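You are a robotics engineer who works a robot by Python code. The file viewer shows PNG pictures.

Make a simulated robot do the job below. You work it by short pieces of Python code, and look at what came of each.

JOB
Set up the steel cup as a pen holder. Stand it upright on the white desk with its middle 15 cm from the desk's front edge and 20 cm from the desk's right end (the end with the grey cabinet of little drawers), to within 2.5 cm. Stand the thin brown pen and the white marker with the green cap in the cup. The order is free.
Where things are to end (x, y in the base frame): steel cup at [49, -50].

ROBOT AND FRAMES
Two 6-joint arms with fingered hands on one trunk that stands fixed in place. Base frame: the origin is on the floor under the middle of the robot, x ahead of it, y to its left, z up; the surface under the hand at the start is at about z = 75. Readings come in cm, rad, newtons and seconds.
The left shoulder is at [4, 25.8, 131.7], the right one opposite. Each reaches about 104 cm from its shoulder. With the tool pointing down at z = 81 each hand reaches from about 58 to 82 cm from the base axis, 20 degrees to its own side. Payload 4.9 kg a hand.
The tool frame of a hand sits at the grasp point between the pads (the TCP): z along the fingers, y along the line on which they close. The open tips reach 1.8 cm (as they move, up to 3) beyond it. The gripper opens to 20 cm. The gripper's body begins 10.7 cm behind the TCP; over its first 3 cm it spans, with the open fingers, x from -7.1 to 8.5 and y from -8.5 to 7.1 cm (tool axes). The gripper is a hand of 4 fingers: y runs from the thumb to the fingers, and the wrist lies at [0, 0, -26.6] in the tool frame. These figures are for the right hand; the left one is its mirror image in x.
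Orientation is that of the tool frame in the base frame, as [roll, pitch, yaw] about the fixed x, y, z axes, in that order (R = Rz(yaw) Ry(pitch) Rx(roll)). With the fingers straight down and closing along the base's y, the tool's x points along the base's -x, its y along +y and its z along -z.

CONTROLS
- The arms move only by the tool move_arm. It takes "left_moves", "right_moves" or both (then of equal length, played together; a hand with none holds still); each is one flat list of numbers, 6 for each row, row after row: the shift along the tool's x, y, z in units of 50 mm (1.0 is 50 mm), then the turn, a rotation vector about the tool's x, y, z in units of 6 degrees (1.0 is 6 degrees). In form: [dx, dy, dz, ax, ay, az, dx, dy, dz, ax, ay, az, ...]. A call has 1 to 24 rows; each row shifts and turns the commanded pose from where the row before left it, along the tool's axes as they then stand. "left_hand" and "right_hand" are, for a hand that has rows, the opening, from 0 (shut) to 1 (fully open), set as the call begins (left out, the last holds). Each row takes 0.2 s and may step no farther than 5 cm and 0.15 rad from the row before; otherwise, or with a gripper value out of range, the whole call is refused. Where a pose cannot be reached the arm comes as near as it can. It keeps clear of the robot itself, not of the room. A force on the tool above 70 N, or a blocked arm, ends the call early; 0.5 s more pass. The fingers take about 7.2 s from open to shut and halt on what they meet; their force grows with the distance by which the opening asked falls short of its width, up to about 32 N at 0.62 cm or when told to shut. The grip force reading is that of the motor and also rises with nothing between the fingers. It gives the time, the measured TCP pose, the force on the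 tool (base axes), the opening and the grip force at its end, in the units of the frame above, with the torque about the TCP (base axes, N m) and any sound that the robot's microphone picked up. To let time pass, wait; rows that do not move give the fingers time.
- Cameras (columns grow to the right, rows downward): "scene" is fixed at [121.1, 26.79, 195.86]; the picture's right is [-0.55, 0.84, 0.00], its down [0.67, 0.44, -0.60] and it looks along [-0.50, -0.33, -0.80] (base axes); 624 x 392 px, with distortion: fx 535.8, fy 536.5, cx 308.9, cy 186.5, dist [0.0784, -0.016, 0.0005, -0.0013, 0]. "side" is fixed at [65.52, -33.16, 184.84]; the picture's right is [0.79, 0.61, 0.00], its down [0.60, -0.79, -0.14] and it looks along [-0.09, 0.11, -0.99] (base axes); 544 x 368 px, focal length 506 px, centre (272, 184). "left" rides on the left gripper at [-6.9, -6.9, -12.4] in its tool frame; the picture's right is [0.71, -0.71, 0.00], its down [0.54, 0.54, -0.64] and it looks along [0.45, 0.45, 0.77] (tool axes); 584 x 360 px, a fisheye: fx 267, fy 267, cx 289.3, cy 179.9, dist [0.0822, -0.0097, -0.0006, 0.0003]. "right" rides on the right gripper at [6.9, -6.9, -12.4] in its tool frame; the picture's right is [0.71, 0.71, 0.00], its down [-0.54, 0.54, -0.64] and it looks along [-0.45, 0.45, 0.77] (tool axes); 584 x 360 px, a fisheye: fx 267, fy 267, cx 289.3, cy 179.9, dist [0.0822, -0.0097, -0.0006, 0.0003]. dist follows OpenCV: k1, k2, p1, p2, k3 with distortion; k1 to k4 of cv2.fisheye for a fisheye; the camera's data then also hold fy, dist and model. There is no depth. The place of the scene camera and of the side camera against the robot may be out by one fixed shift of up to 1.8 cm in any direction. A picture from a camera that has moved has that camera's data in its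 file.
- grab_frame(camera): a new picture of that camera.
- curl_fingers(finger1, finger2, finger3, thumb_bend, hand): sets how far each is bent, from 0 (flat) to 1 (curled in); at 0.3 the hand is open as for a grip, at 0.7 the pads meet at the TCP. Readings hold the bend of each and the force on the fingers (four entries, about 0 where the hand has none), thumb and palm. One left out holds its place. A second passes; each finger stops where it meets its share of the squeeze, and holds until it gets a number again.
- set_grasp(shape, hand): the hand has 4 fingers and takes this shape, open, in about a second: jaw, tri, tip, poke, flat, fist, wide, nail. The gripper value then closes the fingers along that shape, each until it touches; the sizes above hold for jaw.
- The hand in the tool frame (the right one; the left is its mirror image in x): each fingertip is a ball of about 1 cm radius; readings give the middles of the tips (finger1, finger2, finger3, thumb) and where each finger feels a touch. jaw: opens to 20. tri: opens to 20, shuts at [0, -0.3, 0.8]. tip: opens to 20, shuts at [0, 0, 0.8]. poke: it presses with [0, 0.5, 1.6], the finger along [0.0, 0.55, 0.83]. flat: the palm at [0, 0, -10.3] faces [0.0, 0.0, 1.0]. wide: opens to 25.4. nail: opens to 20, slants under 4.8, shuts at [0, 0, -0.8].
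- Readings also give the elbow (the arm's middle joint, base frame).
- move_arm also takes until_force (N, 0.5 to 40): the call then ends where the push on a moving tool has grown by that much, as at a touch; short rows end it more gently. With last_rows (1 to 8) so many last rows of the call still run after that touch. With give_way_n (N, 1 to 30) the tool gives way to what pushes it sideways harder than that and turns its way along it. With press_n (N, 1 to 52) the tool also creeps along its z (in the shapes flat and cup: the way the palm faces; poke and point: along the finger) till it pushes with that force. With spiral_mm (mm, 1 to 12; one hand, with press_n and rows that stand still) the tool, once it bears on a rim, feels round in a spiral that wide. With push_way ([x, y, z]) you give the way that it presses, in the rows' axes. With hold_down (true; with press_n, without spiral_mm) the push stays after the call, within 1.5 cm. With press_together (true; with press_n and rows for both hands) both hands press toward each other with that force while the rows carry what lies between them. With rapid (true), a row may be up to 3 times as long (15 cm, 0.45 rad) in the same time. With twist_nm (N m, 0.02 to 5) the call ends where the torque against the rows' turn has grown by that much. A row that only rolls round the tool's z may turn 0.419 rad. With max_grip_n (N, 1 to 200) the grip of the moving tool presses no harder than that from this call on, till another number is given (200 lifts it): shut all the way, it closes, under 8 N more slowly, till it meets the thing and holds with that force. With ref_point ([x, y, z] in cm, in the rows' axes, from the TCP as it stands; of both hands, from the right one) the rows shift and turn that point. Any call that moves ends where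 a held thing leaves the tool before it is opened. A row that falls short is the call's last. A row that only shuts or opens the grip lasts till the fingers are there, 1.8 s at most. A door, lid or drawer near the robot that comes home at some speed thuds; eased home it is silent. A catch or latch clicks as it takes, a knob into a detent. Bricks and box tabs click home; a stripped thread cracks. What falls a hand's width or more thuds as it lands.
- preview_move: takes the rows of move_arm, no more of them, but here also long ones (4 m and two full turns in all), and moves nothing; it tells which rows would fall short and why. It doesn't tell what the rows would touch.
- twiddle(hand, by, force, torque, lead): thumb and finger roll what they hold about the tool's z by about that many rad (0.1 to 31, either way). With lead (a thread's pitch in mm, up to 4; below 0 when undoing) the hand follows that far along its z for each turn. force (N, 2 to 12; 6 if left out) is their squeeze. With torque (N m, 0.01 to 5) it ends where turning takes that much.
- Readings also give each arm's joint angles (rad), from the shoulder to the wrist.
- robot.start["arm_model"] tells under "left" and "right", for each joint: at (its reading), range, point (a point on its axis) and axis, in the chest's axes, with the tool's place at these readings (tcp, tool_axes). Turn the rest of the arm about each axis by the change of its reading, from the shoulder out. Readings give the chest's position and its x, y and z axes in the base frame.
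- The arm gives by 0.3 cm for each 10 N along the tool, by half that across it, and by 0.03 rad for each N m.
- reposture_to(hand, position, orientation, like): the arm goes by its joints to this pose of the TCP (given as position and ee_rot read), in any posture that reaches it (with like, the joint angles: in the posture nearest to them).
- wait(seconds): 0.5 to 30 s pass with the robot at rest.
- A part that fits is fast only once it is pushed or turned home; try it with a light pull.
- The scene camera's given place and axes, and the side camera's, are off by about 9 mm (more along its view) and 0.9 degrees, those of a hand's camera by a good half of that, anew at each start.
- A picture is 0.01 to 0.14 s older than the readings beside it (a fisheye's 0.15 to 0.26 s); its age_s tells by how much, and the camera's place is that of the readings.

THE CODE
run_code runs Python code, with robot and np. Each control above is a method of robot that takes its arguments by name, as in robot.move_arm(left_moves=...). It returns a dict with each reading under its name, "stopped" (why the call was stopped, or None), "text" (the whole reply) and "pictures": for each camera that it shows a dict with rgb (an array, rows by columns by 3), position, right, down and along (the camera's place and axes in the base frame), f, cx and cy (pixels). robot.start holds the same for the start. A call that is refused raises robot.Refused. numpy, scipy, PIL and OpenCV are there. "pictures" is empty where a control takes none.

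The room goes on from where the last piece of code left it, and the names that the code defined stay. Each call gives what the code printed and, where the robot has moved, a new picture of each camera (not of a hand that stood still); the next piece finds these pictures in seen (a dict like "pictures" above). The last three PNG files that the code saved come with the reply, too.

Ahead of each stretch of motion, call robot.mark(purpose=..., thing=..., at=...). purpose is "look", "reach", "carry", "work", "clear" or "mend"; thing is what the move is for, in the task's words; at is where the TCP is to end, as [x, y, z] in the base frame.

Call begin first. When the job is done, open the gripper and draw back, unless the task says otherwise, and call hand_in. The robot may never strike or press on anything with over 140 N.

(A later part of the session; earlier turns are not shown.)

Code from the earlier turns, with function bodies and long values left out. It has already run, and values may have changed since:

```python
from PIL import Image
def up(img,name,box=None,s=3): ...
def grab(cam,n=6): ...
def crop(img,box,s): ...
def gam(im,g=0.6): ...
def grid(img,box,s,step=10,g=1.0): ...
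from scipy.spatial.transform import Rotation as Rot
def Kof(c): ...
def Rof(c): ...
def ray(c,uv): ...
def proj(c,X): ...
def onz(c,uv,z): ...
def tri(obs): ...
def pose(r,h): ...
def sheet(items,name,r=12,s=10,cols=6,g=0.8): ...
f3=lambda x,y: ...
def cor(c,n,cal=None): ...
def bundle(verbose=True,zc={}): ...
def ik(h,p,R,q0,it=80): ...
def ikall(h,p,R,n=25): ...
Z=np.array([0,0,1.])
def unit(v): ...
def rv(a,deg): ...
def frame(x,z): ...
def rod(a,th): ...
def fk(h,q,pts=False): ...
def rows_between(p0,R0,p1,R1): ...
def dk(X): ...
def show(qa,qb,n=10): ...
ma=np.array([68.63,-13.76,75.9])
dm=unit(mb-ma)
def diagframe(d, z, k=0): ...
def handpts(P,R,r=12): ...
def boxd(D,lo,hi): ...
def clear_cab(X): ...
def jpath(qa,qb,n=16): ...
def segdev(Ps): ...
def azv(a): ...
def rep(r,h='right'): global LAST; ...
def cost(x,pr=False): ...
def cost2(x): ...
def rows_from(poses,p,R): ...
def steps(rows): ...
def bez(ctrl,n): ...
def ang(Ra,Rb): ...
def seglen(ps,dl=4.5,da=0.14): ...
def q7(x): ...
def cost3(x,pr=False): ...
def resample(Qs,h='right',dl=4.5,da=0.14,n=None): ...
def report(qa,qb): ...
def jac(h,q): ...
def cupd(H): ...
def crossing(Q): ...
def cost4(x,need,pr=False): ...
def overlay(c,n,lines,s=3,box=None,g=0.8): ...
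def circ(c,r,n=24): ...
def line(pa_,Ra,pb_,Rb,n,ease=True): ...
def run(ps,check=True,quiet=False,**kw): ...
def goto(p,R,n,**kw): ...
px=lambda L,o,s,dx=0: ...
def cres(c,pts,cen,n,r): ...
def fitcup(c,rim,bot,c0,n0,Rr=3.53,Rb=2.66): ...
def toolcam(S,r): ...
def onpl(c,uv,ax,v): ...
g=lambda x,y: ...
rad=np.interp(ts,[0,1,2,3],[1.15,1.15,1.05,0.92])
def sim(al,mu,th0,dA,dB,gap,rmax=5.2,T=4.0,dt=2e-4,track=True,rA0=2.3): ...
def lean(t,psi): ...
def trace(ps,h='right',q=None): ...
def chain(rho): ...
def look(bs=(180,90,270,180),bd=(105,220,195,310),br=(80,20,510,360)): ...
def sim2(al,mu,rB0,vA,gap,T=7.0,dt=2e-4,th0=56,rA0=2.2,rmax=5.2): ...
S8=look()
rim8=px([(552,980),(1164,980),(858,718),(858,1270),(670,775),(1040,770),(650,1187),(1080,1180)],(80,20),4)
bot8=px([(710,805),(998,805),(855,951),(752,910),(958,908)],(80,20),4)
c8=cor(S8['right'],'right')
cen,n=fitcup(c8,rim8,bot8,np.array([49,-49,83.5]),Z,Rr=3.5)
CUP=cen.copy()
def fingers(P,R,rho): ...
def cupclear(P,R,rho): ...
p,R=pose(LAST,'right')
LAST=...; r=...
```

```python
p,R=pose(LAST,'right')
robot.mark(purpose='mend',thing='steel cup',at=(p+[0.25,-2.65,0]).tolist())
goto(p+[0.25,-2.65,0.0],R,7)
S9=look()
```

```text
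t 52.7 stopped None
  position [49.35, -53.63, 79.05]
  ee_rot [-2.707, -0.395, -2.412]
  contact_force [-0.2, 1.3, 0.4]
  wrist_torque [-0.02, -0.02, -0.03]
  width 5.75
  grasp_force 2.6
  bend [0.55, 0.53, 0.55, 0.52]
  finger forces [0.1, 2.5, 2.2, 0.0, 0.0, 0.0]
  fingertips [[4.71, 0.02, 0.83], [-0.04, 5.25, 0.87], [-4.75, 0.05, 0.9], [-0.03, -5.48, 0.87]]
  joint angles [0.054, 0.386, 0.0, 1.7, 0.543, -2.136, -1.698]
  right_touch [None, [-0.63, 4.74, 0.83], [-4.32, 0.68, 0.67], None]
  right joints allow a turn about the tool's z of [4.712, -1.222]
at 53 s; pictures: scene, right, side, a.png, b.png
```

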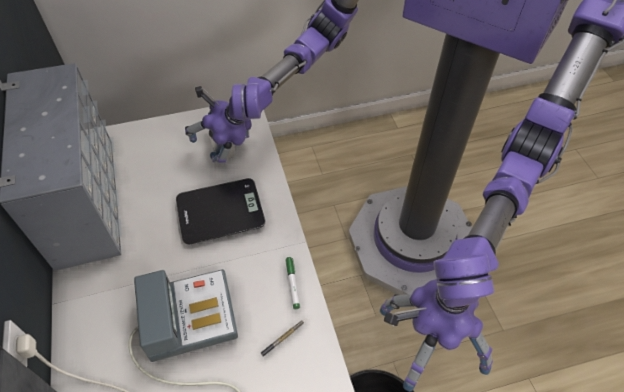

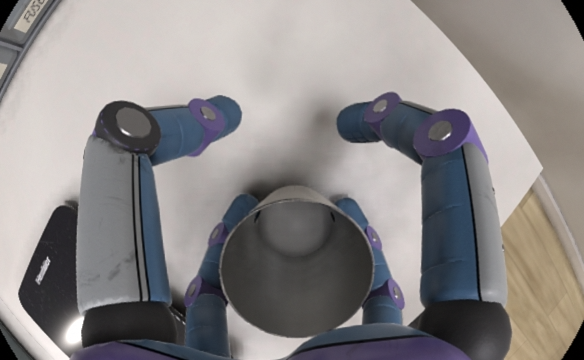

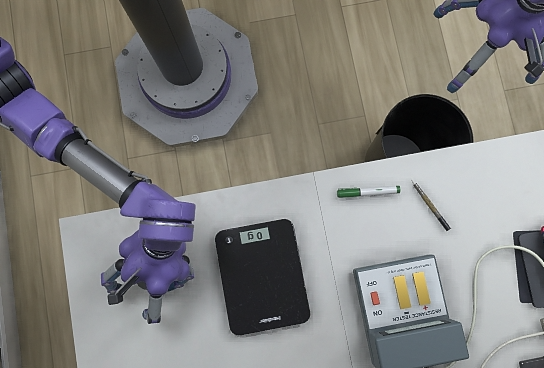

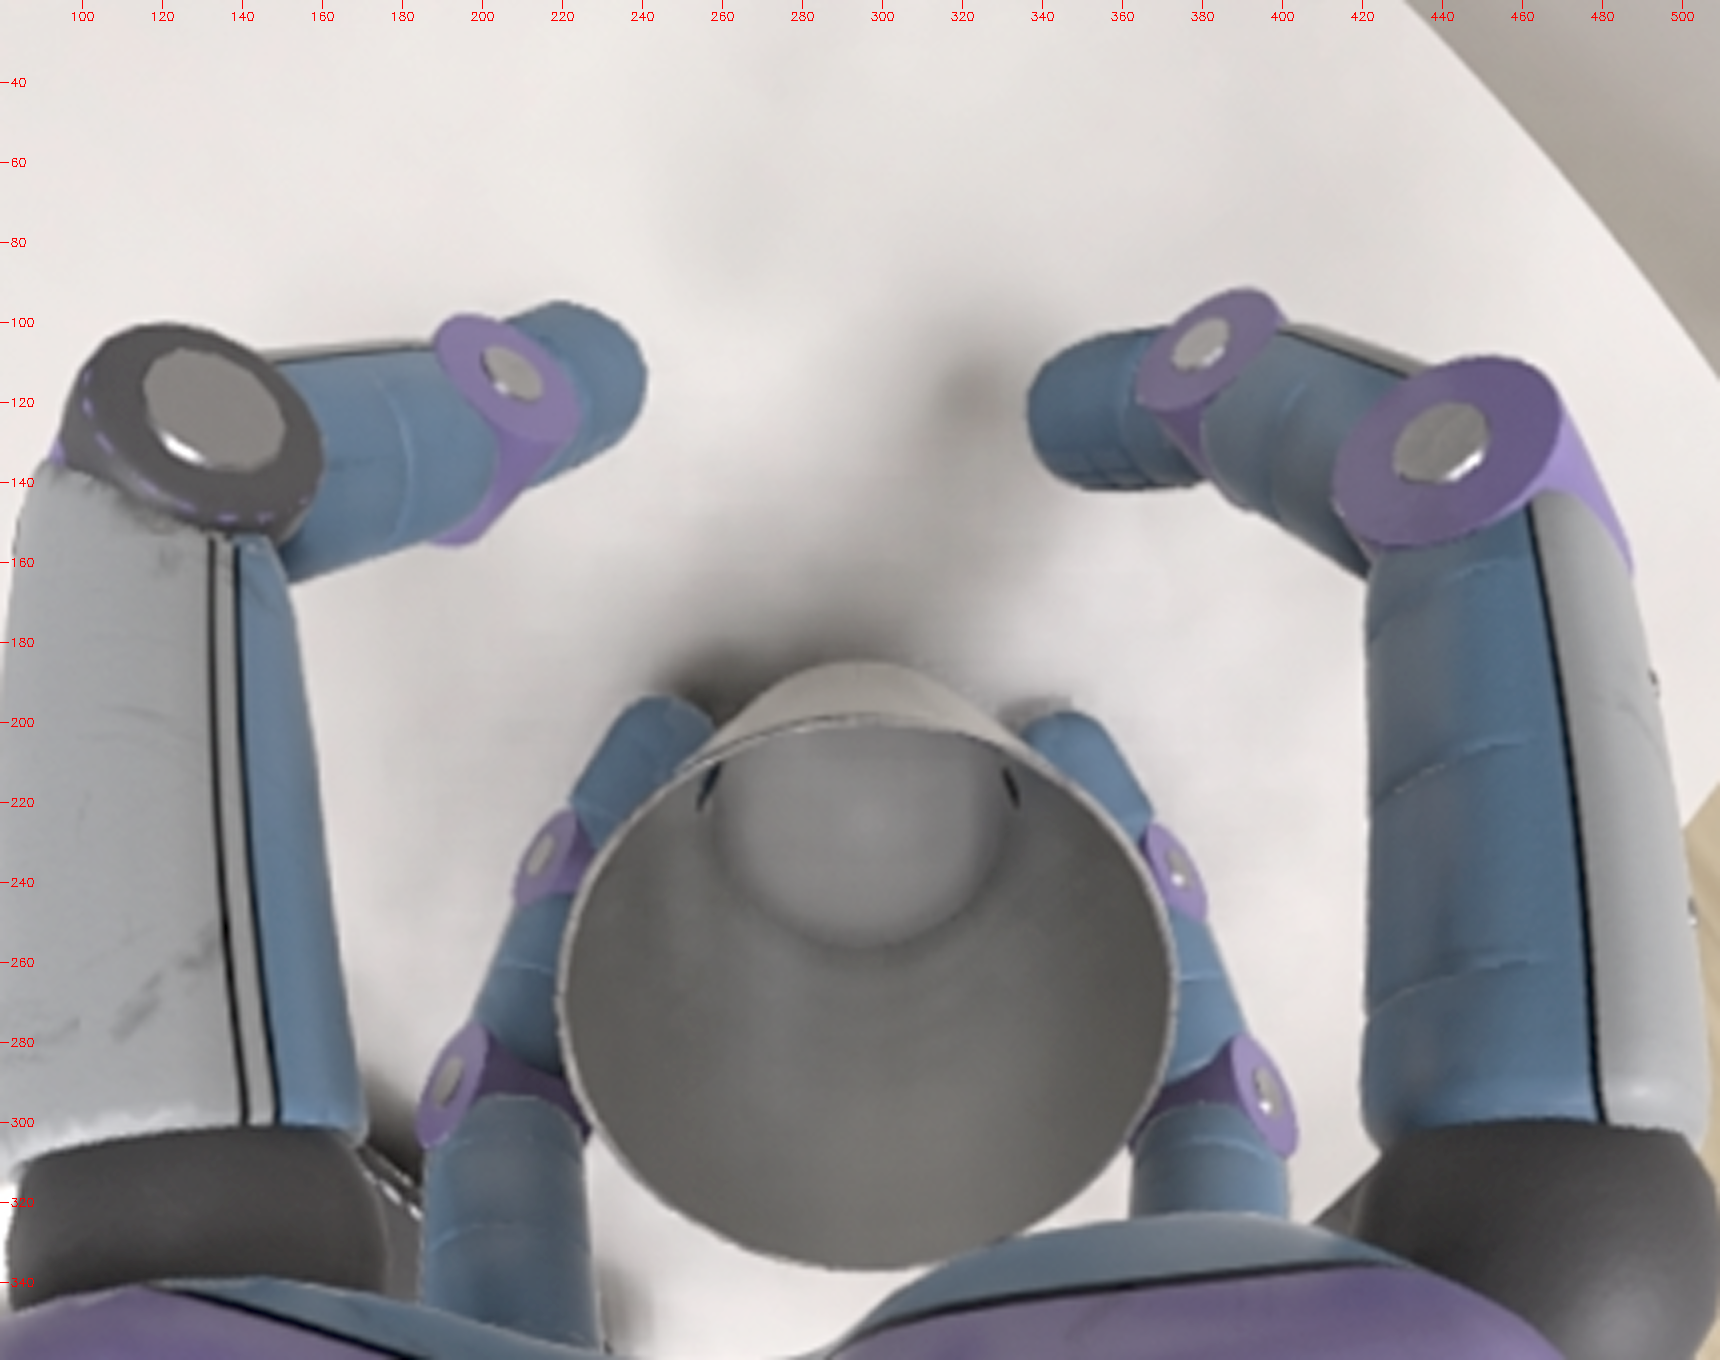

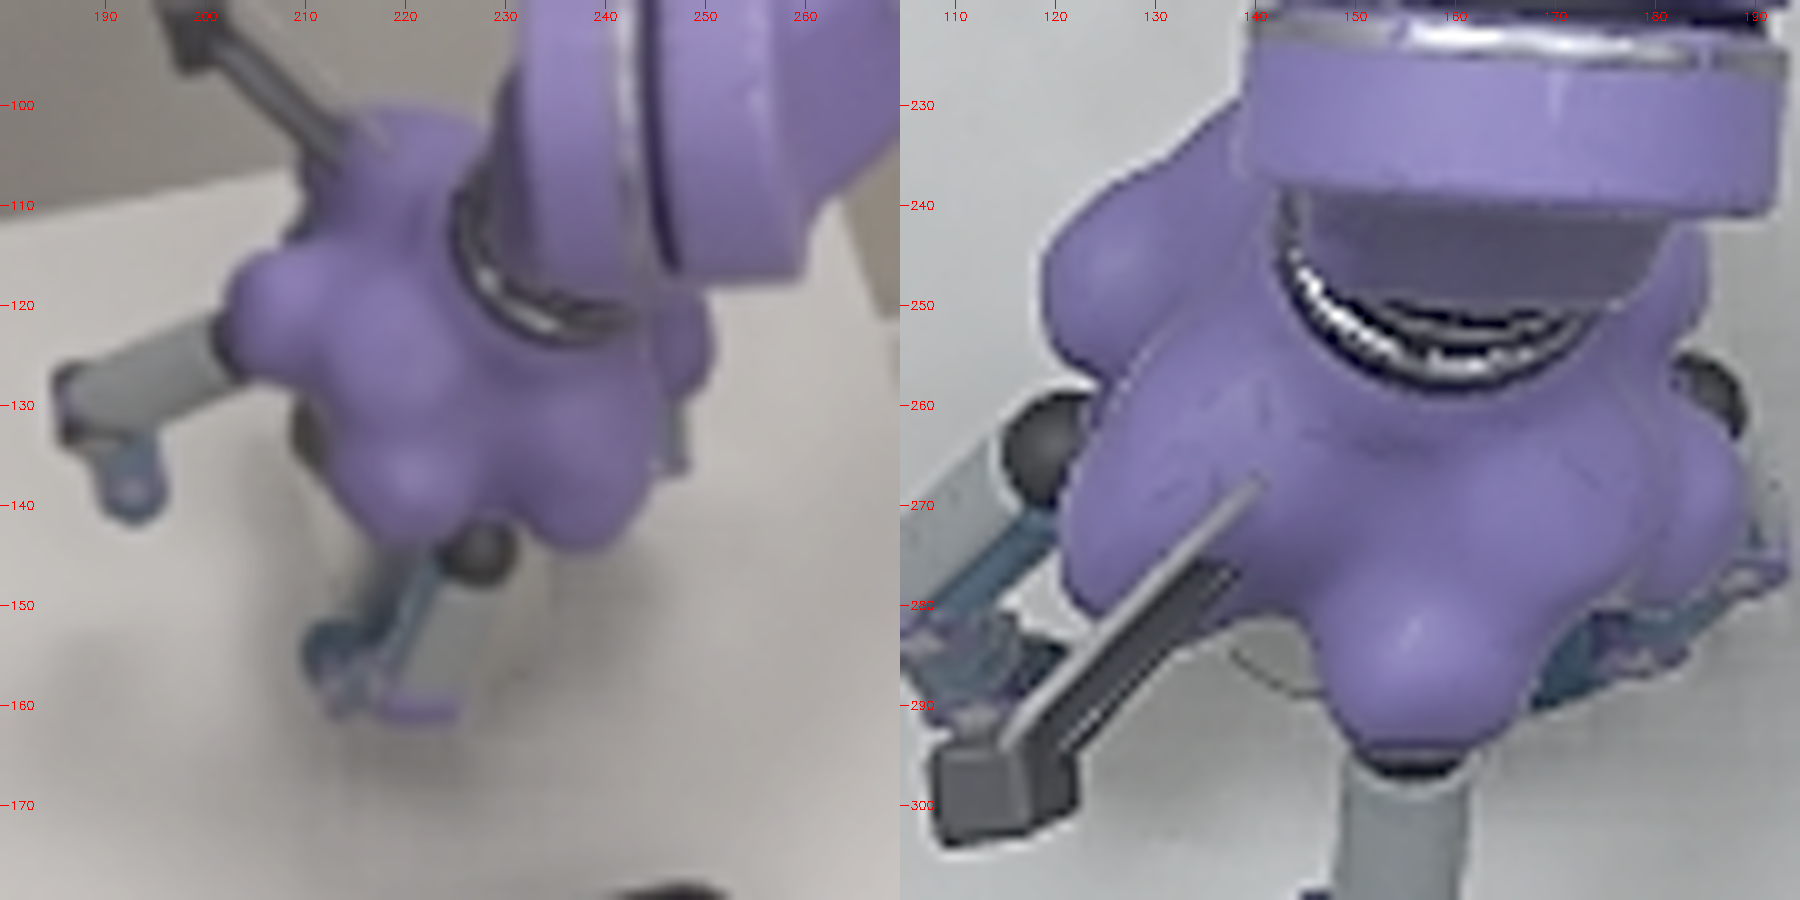

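```python
p,R=pose(LAST,'right');CUP=np.array([49.1,-49.95,83.6])
robot.mark(purpose='clear',thing='steel cup',at=(p+[-0.1,3,11]).tolist())
for i in range(2):
    r=robot.curl_fingers(finger1=0.52,finger2=0.45,finger3=0.45,thumb_bend=0.52,hand='right');LAST=r
    print(r['time'],r['stopped'],r['right_bend'],r['right_finger forces'],r['right_fingertips'],r['right_mean force'])
    if r['right_fingertips'][1][1]-r['right_fingertips'][2][0]>11.0: break
r=goto(p+[-0.1,0.3,1.5],R,4)
if r['right_fingertips'][1][1]>6.6 and r['right_fingertips'][2][0]<-6.6 and max(r['right_finger forces'])<0.4:
    r=goto(p+[-0.1,3,11.5],R,7)
```

```text
54.0 None [0.52, 0.52, 0.51, 0.52] [0.0, 2.3, 0.8, 0.0, 0.0, 0.1] [[5.53, -0.07, 0.75], [0.09, 5.48, 0.95], [-5.5, 0.05, 0.96], [-0.03, -5.48, 0.87]] [0.14, -0.59, 1.82]
55.0 None [0.52, 0.51, 0.51, 0.52] [0.2, 2.3, 2.4, 0.0, 0.1, 0.1] [[5.53, -0.07, 0.75], [0.11, 5.62, 0.97], [-5.72, -0.07, 0.97], [-0.03, -5.48, 0.87]] [-0.16, -0.85, 3.72]
t 56.0 stopped stopped in row 4 (right hand): the held thing left the tool; the commanded pose is now the measured one
  position [49.3, -53.53, 80.28]
  ee_rot [-2.705, -0.394, -2.412]
  contact_force [0.1, 0.6, -0.4]
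  wrist_torque [-0.01, 0.02, 0.0]
  width 6.22
  grasp_force 0.0
  bend [0.52, 0.49, 0.49, 0.52]
  finger forces [0.1, 0.0, 0.0, 0.1, 0.0, 0.0]
  fingertips [[5.53, -0.07, 0.75], [-0.01, 6.11, 0.9], [-6.26, -0.02, 0.94], [-0.03, -5.48, 0.87]]
  joint angles [0.054, 0.394, 0.0, 1.731, 0.578, -2.182, -1.676]
  right joints allow a turn about the tool's z of [4.538, -1.222]
  stopped in row 4 (right hand) the held thing left the tool; the commanded pose is now the measured one
at 56 s; pictures: scene, right, side
```

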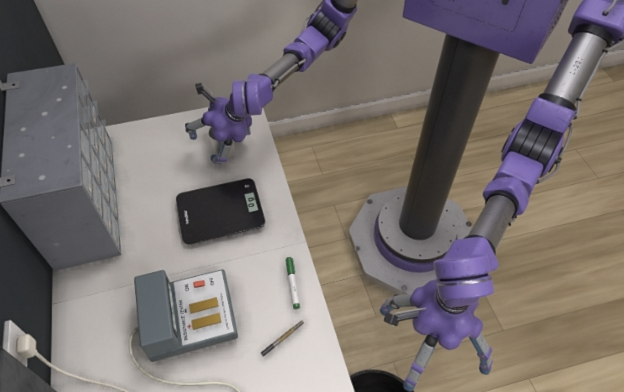

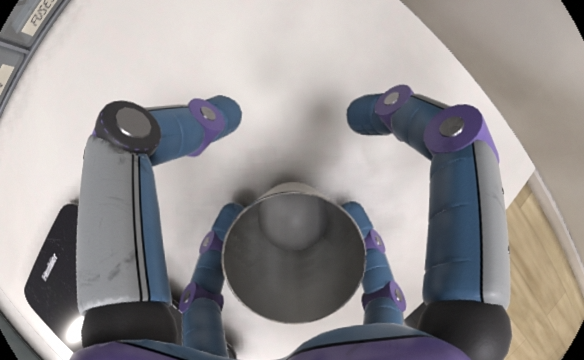

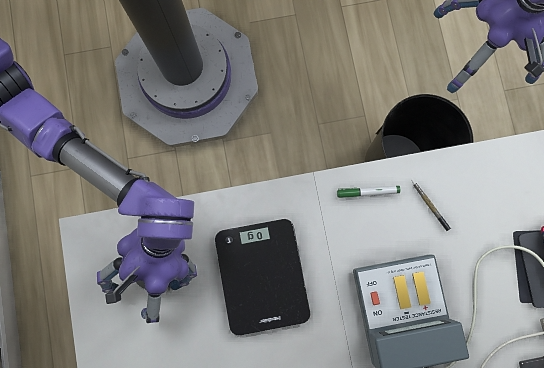

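```python
for i in range(3):
    r=robot.curl_fingers(finger2=0.44,finger3=0.44,hand='right');LAST=r
    print(r['time'],r['stopped'],r['right_bend'],r['right_finger forces'],r['right_fingertips'],r['right_mean force'])
    if r['right_fingertips'][1][1]>6.8 and r['right_fingertips'][2][0]<-6.8: break
if r['right_fingertips'][1][1]>6.7 and r['right_fingertips'][2][0]<-6.7 and max(r['right_finger forces'])<0.4:
    r=goto(p+[-0.1,3,11.8],R,7)
    S10=look()
```

```text
57.2 None [0.52, 0.46, 0.45, 0.52] [0.1, 0.0, 0.0, 0.0, 0.0, 0.0] [[5.53, -0.07, 0.75], [-0.04, 6.93, 0.93], [-7.06, 0.02, 0.87], [-0.03, -5.48, 0.87]] [0.09, 0.09, -0.13]
t 59.1 stopped None
  position [49.2, -50.59, 90.85]
  ee_rot [-2.705, -0.394, -2.414]
  contact_force [1.0, -0.8, 0.4]
  wrist_torque [0.0, -0.01, 0.02]
  width 6.22
  grasp_force 0.0
  bend [0.52, 0.44, 0.44, 0.52]
  finger forces [0.1, 0.0, 0.0, 0.1, 0.0, 0.1]
  fingertips [[5.53, -0.07, 0.75], [0.07, 7.53, 0.8], [-7.48, 0.01, 0.76], [-0.03, -5.48, 0.87]]
  joint angles [0.136, 0.401, 0.0, 1.927, 0.946, -2.695, -1.379]
  right joints allow a turn about the tool's z of [4.363, -1.571]
at 59 s; pictures: scene, right, side, a.png, b.png
```

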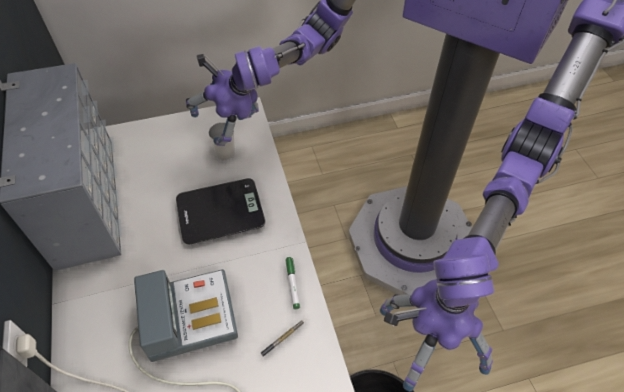

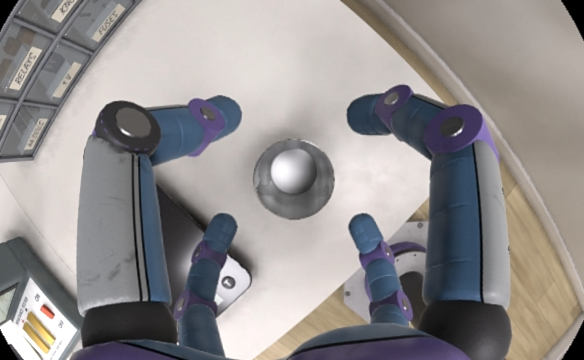

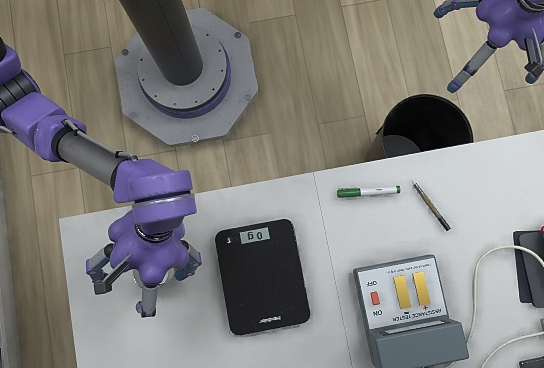

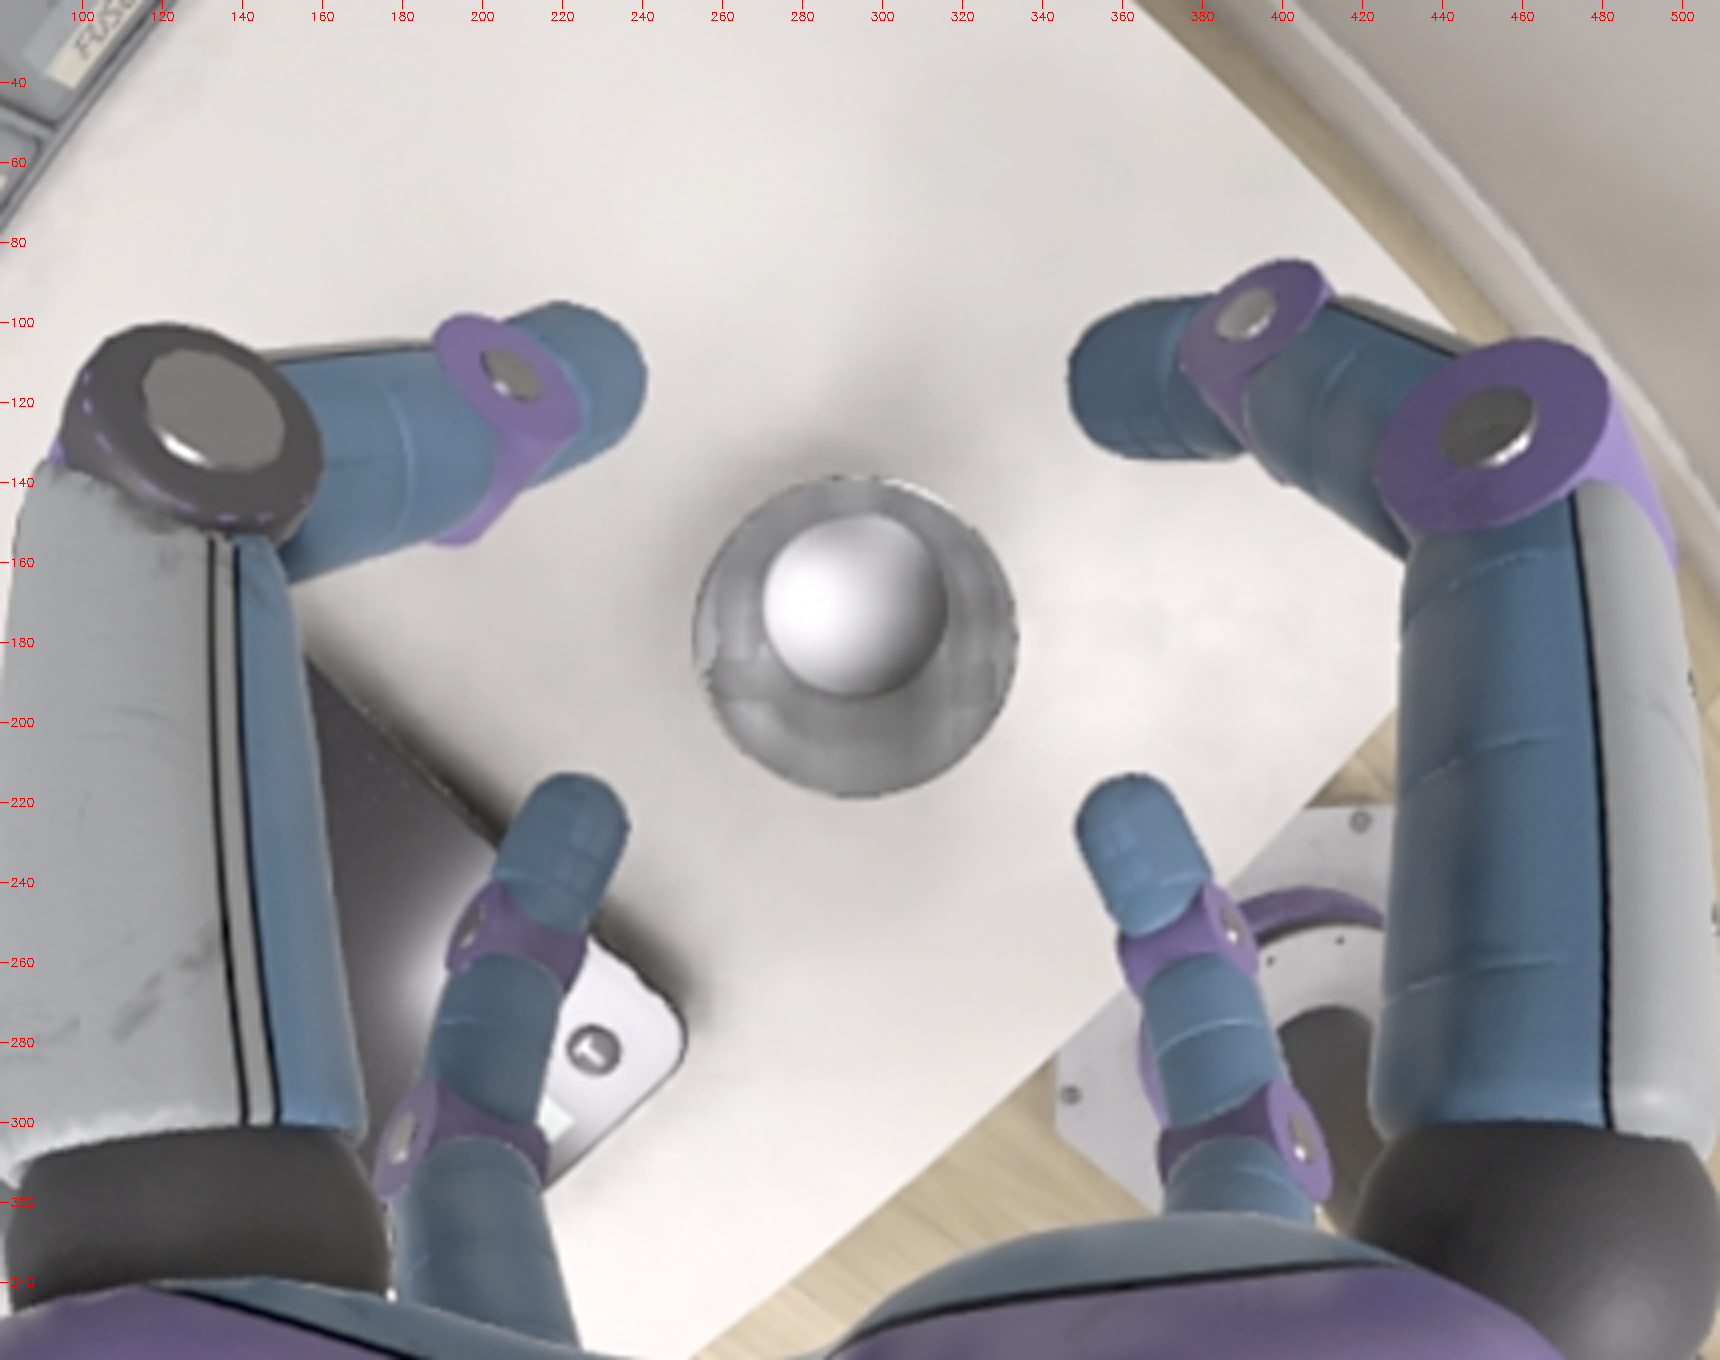

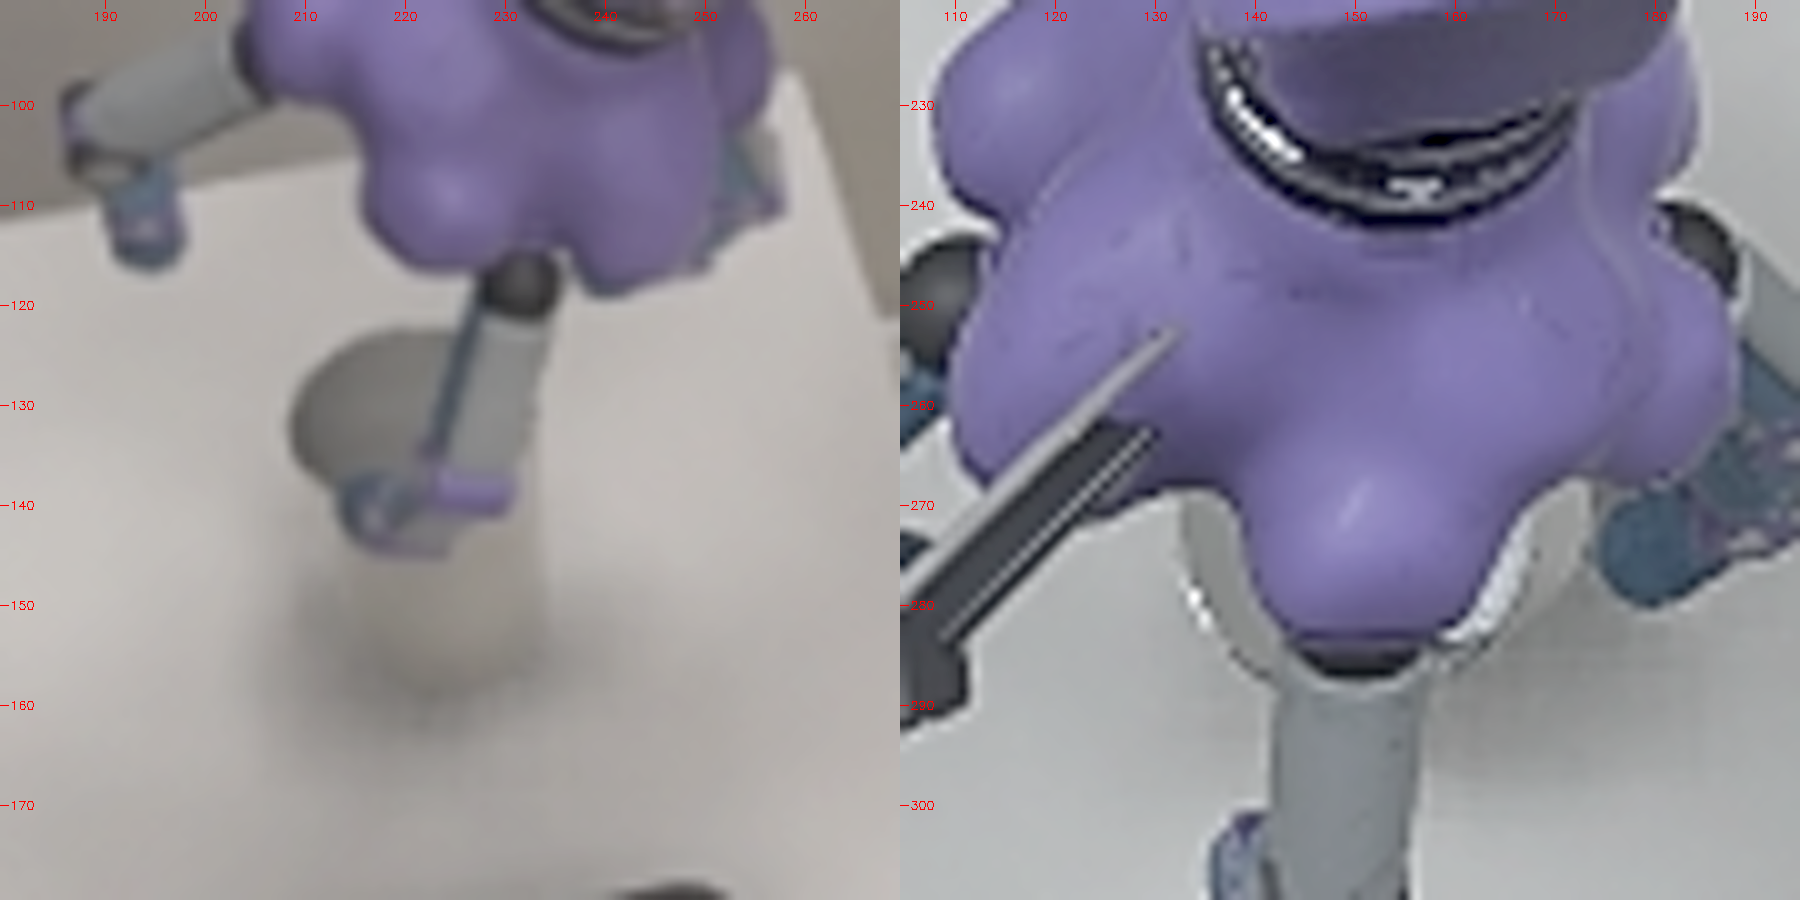

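```python
print(onz(cor(S10['right'],'right'),px([(855,637)],(80,20),4)[0],83.6))
Rmk=diagframe(dm,-Z,1);gm=ma+3.1*dm
qc=np.array(LAST['right_joint angles'])
qg,e=ik('right',np.array([gm[0],gm[1],81.5]),Rmk,[0.77,-0.21,0,0.77,0.45,-1.88,-0.77]);print(qg,e)
p,R=pose(LAST,'right')
def arc(p,R,ctrl,R1,n,r0=0.0,r1=1.0):
    t=np.linspace(0,1,n+1)[1:];t=0.5*t+0.5*(3*t**2-2*t**3);B=bez([p]+list(ctrl),400)
    s=np.concatenate([[0],np.cumsum(np.linalg.norm(np.diff(B,axis=0),axis=1))]);s/=s[-1];w=Rot.from_matrix(R.T@R1).as_rotvec()
    return [(np.array([np.interp(u,s,B[:,j]) for j in range(3)]),R@Rot.from_rotvec(w*np.clip((u-r0)/(r1-r0),0,1)).as_matrix()) for u in t]
ps=arc(p,R,[p+[5,9,0],[gm[0]-3,gm[1]-5,87],[gm[0],gm[1],81.5]],Rmk,16)
T=trace(ps);print(T.min(0),T.max(0),steps(rows_from(ps,p,R)),[round(float(cupclear(a,b,7.5)[0].min()),1) for a,b in ps])
assert T[:,5].min()>-2.8 and T[:,7].max()<0.1 and min(cupclear(a,b,7.5)[0].min() for a,b in ps)>1.5
robot.mark(purpose='reach',thing='white marker with the green cap',at=[gm[0],gm[1],77.1])
r=run(ps,right_hand=0.31)
S11=look((245,220,335,310),(300,145,390,235))
```

```text
[ 49.05 -50.01  83.6 ]
[ 0.76 -0.22  0.    0.89  0.53 -2.05 -0.68] 0.0055401309359200375
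[ 0.17 -0.22  0.    0.89  0.53 -2.86 -1.33  0.  ] [ 0.76  0.34  0.    1.9   0.94 -2.05 -0.68  0.43] (np.float64(3.5811332483564713), np.float64(0.08114939507531163)) [3.7, 4.5, 6.2, 7.1, 7.0, 8.2, 10.5, 13.5, 16.9, 20.2, 22.8, 25.3, 27.5, 29.4, 31.0, 32.1]
Traceback (most recent call last):
  File "code47", line 13, in <module>
    assert T[:,5].min()>-2.8 and T[:,7].max()<0.1 and min(cupclear(a,b,7.5)[0].min() for a,b in ps)>1.5
           ^^^^^^^^^^^^^^^^^^^^^^^^^^^^^^^^^^^^^^^^^^^^^^^^^^^^^^^^^^^^^^^^^^^^^^^^^^^^^^^^^^^^^^^^^^^^
AssertionError
at 59 s; pictures: none, as the robot has not moved
```

```python
def jposes(ctrl,n,p=None,R=None):
    Q=bez(ctrl,200);ps=[fk('right',q) for q in Q];s=np.concatenate([[0],np.cumsum(seglen(ps))]);s/=s[-1]
    t=np.linspace(0,1,n+1)[1:];t=0.6*t+0.4*(3*t**2-2*t**3)
    return [fk('right',np.array([np.interp(u,s,Q[:,j]) for j in range(7)])) for u in t]
ps=jposes([qc,qg],16)
for a,b in ps: print(a,b[:,2],cupclear(a,b,7.5)[0].min().round(1),cupclear(a,b,7.5)[1].round(1))
assert min(cupclear(a,b,7.5)[0].min() for a,b in ps)>1.5 and min(cupclear(a,b,7.5)[1] for a,b in ps)>3.5
robot.mark(purpose='reach',thing='white marker with the green cap',at=[gm[0],gm[1],77.1])
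r=run(ps,right_hand=0.31)
S11=look((245,220,335,310),(300,145,390,235))
```

```text
[ 50.26 -49.94  89.9 ] [ 0.02 -0.52 -0.85] 2.5 10.1
[ 51.53 -48.88  88.68] [ 0.01 -0.48 -0.87] 2.1 8.9
[ 53.06 -47.44  87.33] [-0.   -0.44 -0.9 ] 3.1 7.7
[ 54.86 -45.53  85.9 ] [-0.01 -0.4  -0.92] 2.1 6.4
[ 56.82 -43.21  84.52] [-0.01 -0.35 -0.94] 0.4 5.3
[ 58.79 -40.58  83.33] [-0.01 -0.3  -0.95] 2.5 4.3
[ 60.73 -37.68  82.34] [-0.01 -0.25 -0.97] 6.3 3.6
[ 62.58 -34.6   81.59] [-0.01 -0.2  -0.98] 10.2 3.1
[ 64.3  -31.39  81.05] [-0.01 -0.16 -0.99] 14.2 2.9
[ 65.84 -28.13  80.73] [-0.01 -0.13 -0.99] 17.9 2.8
[ 67.19 -24.9   80.6 ] [-0.01 -0.1  -1.  ] 20.7 2.9
[ 68.33 -21.77  80.63] [-0.01 -0.07 -1.  ] 23.4 3.1
[ 69.27 -18.82  80.77] [-0.01 -0.05 -1.  ] 25.9 3.4
[ 70.   -16.11  80.98] [-0.   -0.03 -1.  ] 28.3 3.8
[ 70.56 -13.72  81.24] [-0.   -0.01 -1.  ] 30.3 4.2
[ 70.95 -11.71  81.5 ] [ 0. -0. -1.] 32.1 4.5
Traceback (most recent call last):
  File "code48", line 8, in <module>
    assert min(cupclear(a,b,7.5)[0].min() for a,b in ps)>1.5 and min(cupclear(a,b,7.5)[1] for a,b in ps)>3.5
           ^^^^^^^^^^^^^^^^^^^^^^^^^^^^^^^^^^^^^^^^^^^^^^^^^^^^^^^^^^^^^^^^^^^^^^^^^^^^^^^^^^^^^^^^^^^^^^^^^
AssertionError
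at 59 s; pictures: none, as the robot has not moved
```

```python
qmid=(qc+qg)/2+np.array([0.08,-0.05,0,0.15,-0.2,-0.1,0])
ps=jposes([qc,qmid,qg],16)
for a,b in ps[::2]: print(a,b[:,2],cupclear(a,b,7.5)[0].min().round(1),cupclear(a,b,7.5)[1].round(1))
assert min(cupclear(a,b,7.5)[0].min() for a,b in ps)>2 and min(cupclear(a,b,7.5)[1] for a,b in ps)>3.5
robot.mark(purpose='reach',thing='white marker with the green cap',at=[gm[0],gm[1],77.1])
r=run(ps,right_hand=0.31)
S11=look((245,220,335,310),(300,145,390,235))
```

```text
[ 50.53 -50.04  90.82] [ 0.03 -0.53 -0.85] 3.0 10.9
[ 54.05 -47.79  90.36] [ 0.04 -0.49 -0.87] 3.6 10.3
[ 58.74 -43.7   89.39] [ 0.05 -0.42 -0.91] 5.0 9.4
[ 63.29 -38.19  88.06] [ 0.06 -0.34 -0.94] 8.2 8.5
[ 66.96 -31.84  86.54] [ 0.06 -0.25 -0.97] 15.3 7.6
[ 69.46 -25.2   84.94] [ 0.05 -0.16 -0.99] 22.6 6.7
[ 70.72 -18.95  83.39] [ 0.03 -0.09 -1.  ] 26.9 5.7
[ 71.02 -13.75  82.05] [ 0.01 -0.02 -1.  ] 30.6 4.9
t 62.8 stopped None
  position [70.6, -11.53, 81.26]
  ee_rot [-3.14, -0.001, 3.077]
  contact_force [-0.5, 0.2, 0.0]
  wrist_torque [0.0, -0.03, -0.03]
  width 6.28
  grasp_force 0.0
  bend [0.58, 0.58, 0.58, 0.58]
  finger forces [0.0, 0.0, 0.0, 0.0, 0.0, 0.0]
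  fingertips [[4.08, -0.02, 0.79], [0.01, 4.1, 0.77], [-4.05, -0.03, 0.78], [-0.03, -4.11, 0.78]]
  joint angles [0.752, -0.223, 0.0, 0.906, 0.527, -2.056, -0.677]
  right joints allow a turn about the tool's z of [3.665, -2.269]
at 63 s; pictures: scene, right, side, a.png, b.png
```

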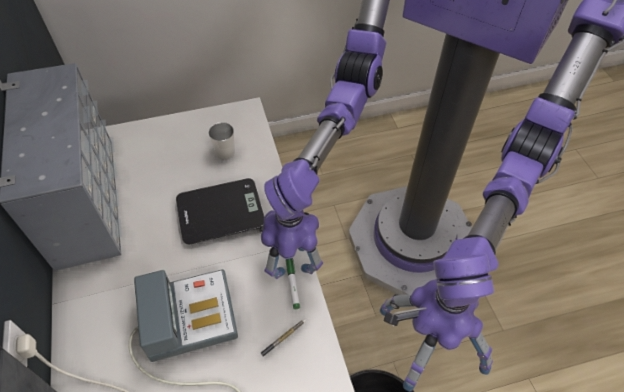

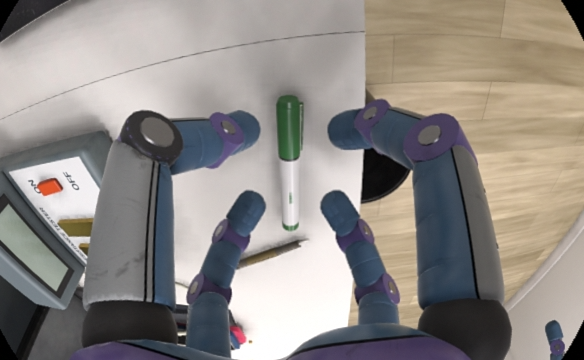

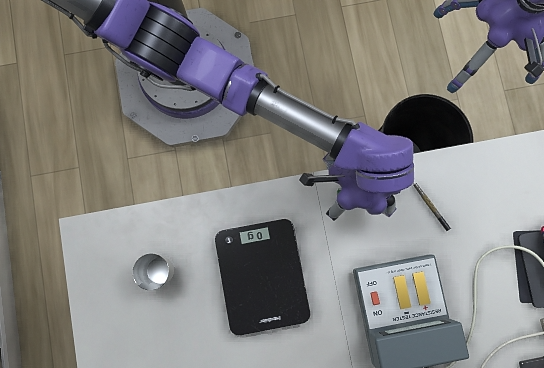

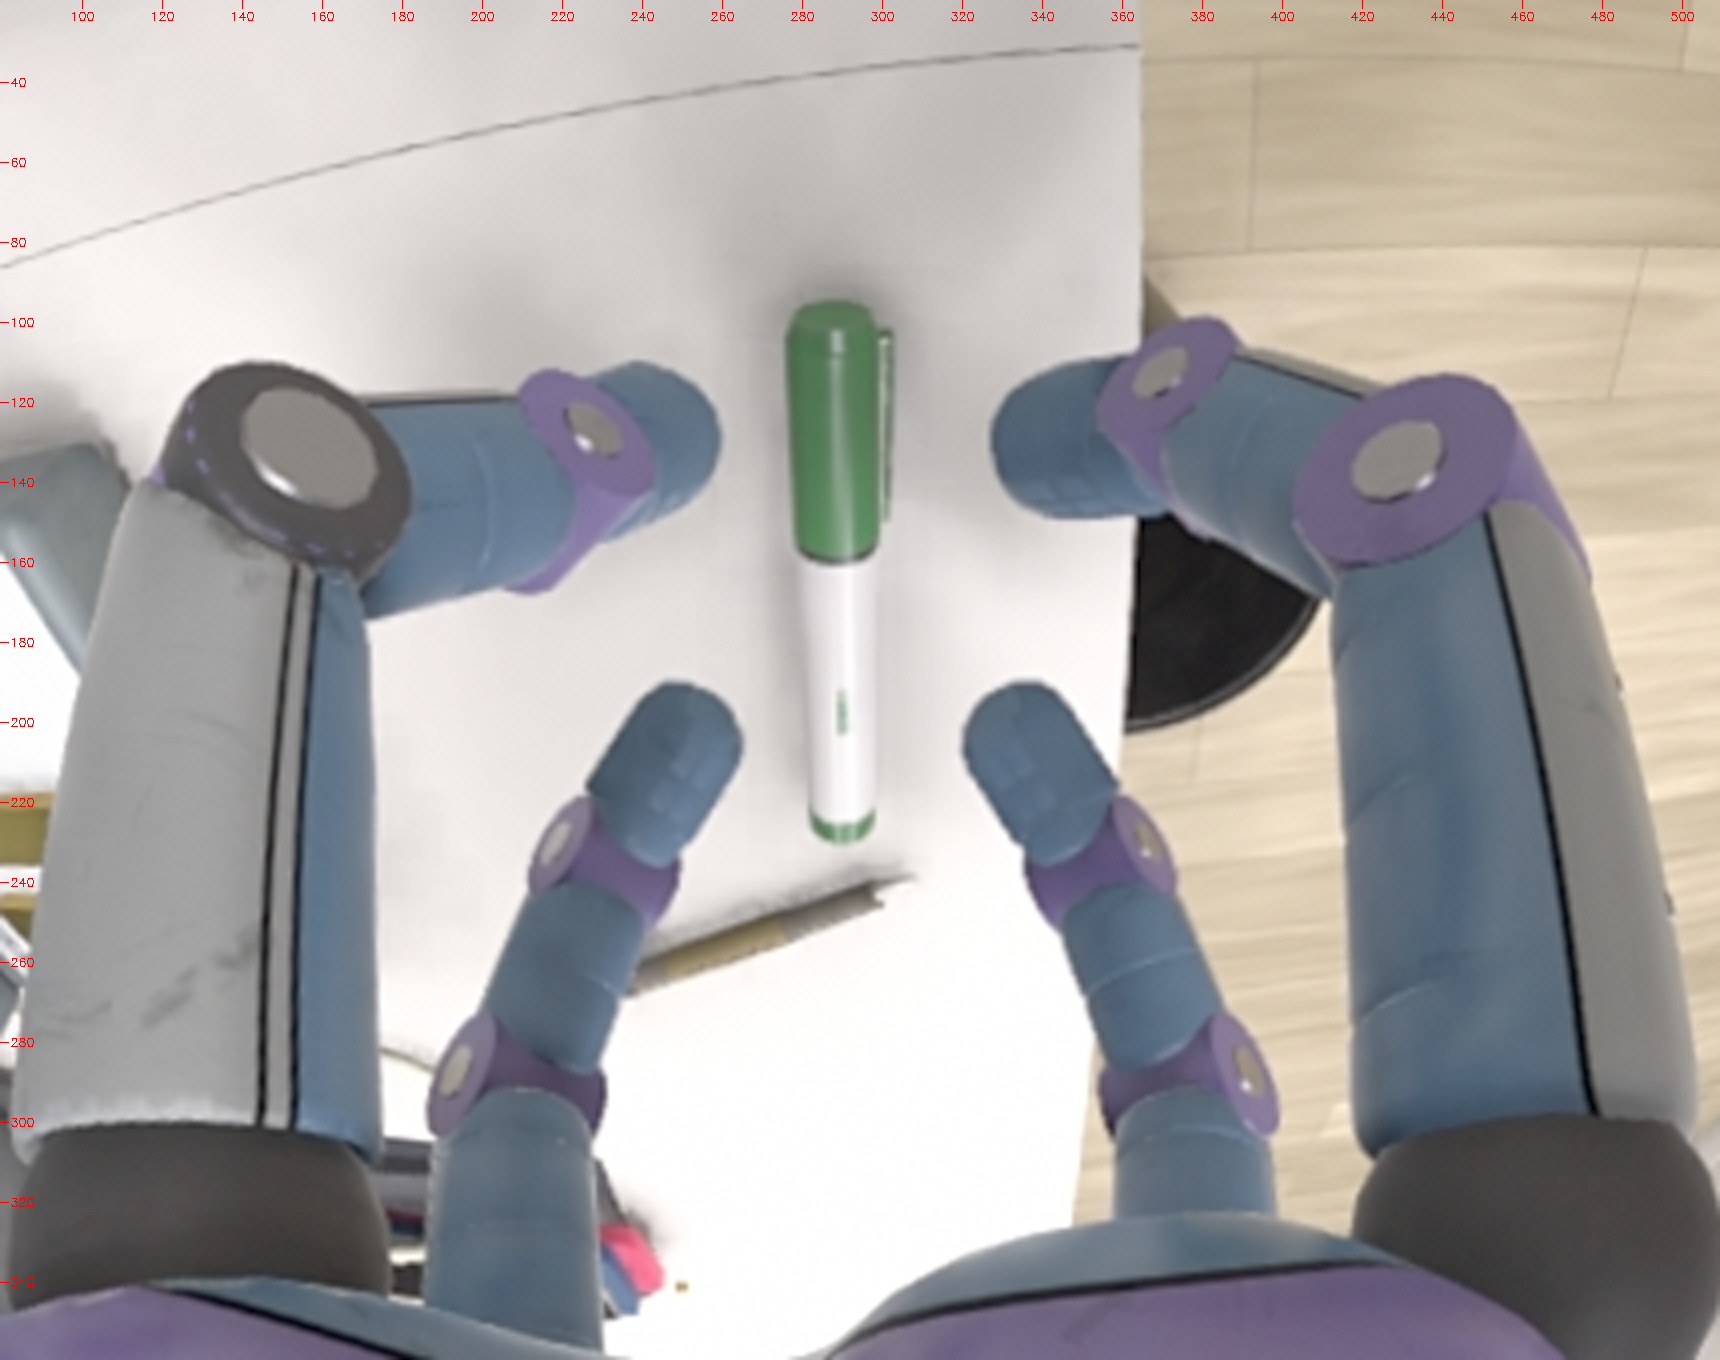

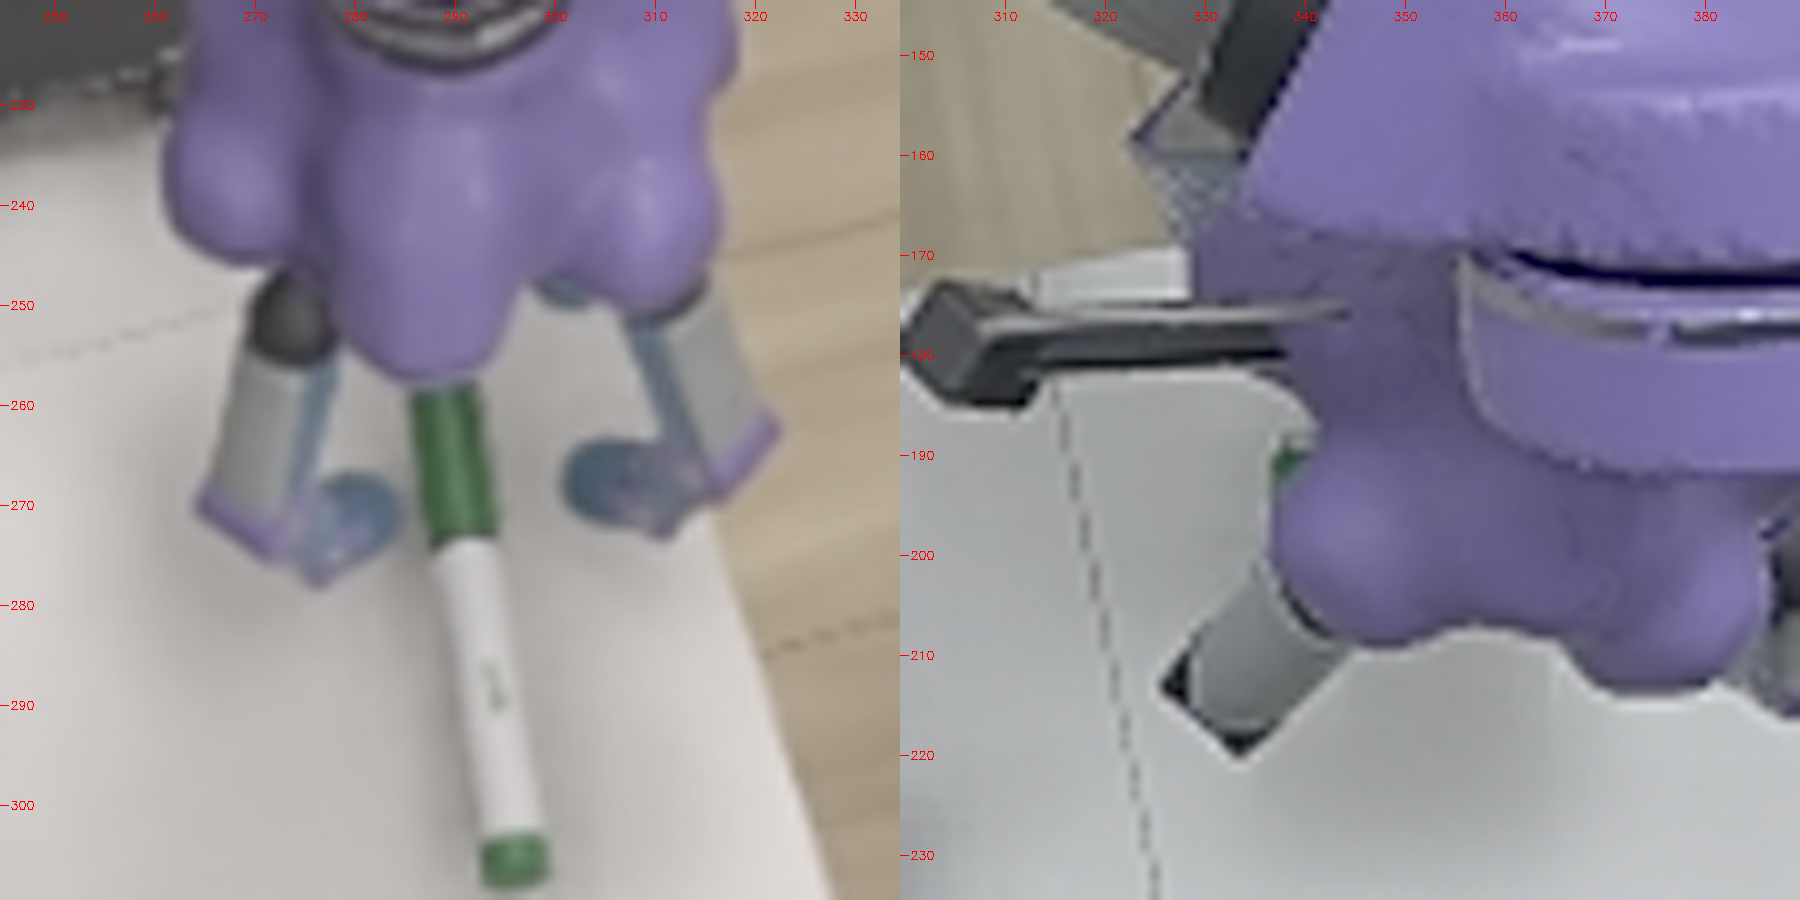

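```python
c=cor(S11['right'],'right');g=lambda x,y:px([(x,y)],(80,20),4)[0]
p,R=pose(LAST,'right');nm=np.cross(Z,dm)
for l,uv,z in [('cap end',g(832,318),76.0),('cap/body',g(837,537),76),('end',g(842,818),75.9),('clip',g(887,334),75.5),('capL',g(787,400),76),('capR',g(879,400),76),('bodyL',g(803,600),75.9),('bodyR',g(876,600),75.9),('pen a',g(877,893),75.5)]:
    X=onz(c,uv,z);print(l,X,'along',((X-p)@dm).round(2),'lat',((X-p)@nm).round(2))
print('tips',proj(c,np.array(LAST['right_fingertips'])@R.T+p),[g(1068,440),g(1024,742),g(680,742),g(644,438)])
print('cup',onz(cor(S11['side'],'side'),(150.3,270.5),83.5))
Image.fromarray(grid(S11['right']['rgb'],(230,80,350,270),7,10,0.8)).save('a.png')
Image.fromarray(overlay(S11['side'],'side',[circ([49.05,-50,83.6],3.5)],10,(120,240,185,305))).save('b.png')
```

```text
cap end [ 68.78 -13.59  76.  ] along -2.73 lat -0.34
cap/body [ 72.22 -10.48  76.  ] along 1.91 lat -0.28
end [78.58 -4.75 75.9 ] along 10.47 lat -0.19
clip [ 68.52 -12.51  75.5 ] along -2.21 lat 0.64
capL [ 70.54 -13.16  76.  ] along -1.12 lat -1.18
capR [ 69.43 -11.89  76.  ] along -1.12 lat 0.5
bodyL [73.93 -9.92 75.9 ] along 3.56 lat -1.0
bodyR [72.92 -8.77 75.9 ] along 3.57 lat 0.53
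pen a [80.69 -1.59 75.5 ] along 14.15 lat 0.78
tips [[344.68 127.74]
 [334.65 202.14]
 [250.91 201.73]
 [240.93 128.09]] [(346.5, 129.5), (335.5, 205.0), (249.5, 205.0), (240.5, 129.0)]
cup [ 48.97 -49.91  83.5 ]
at 63 s; pictures: a.png, b.png
```

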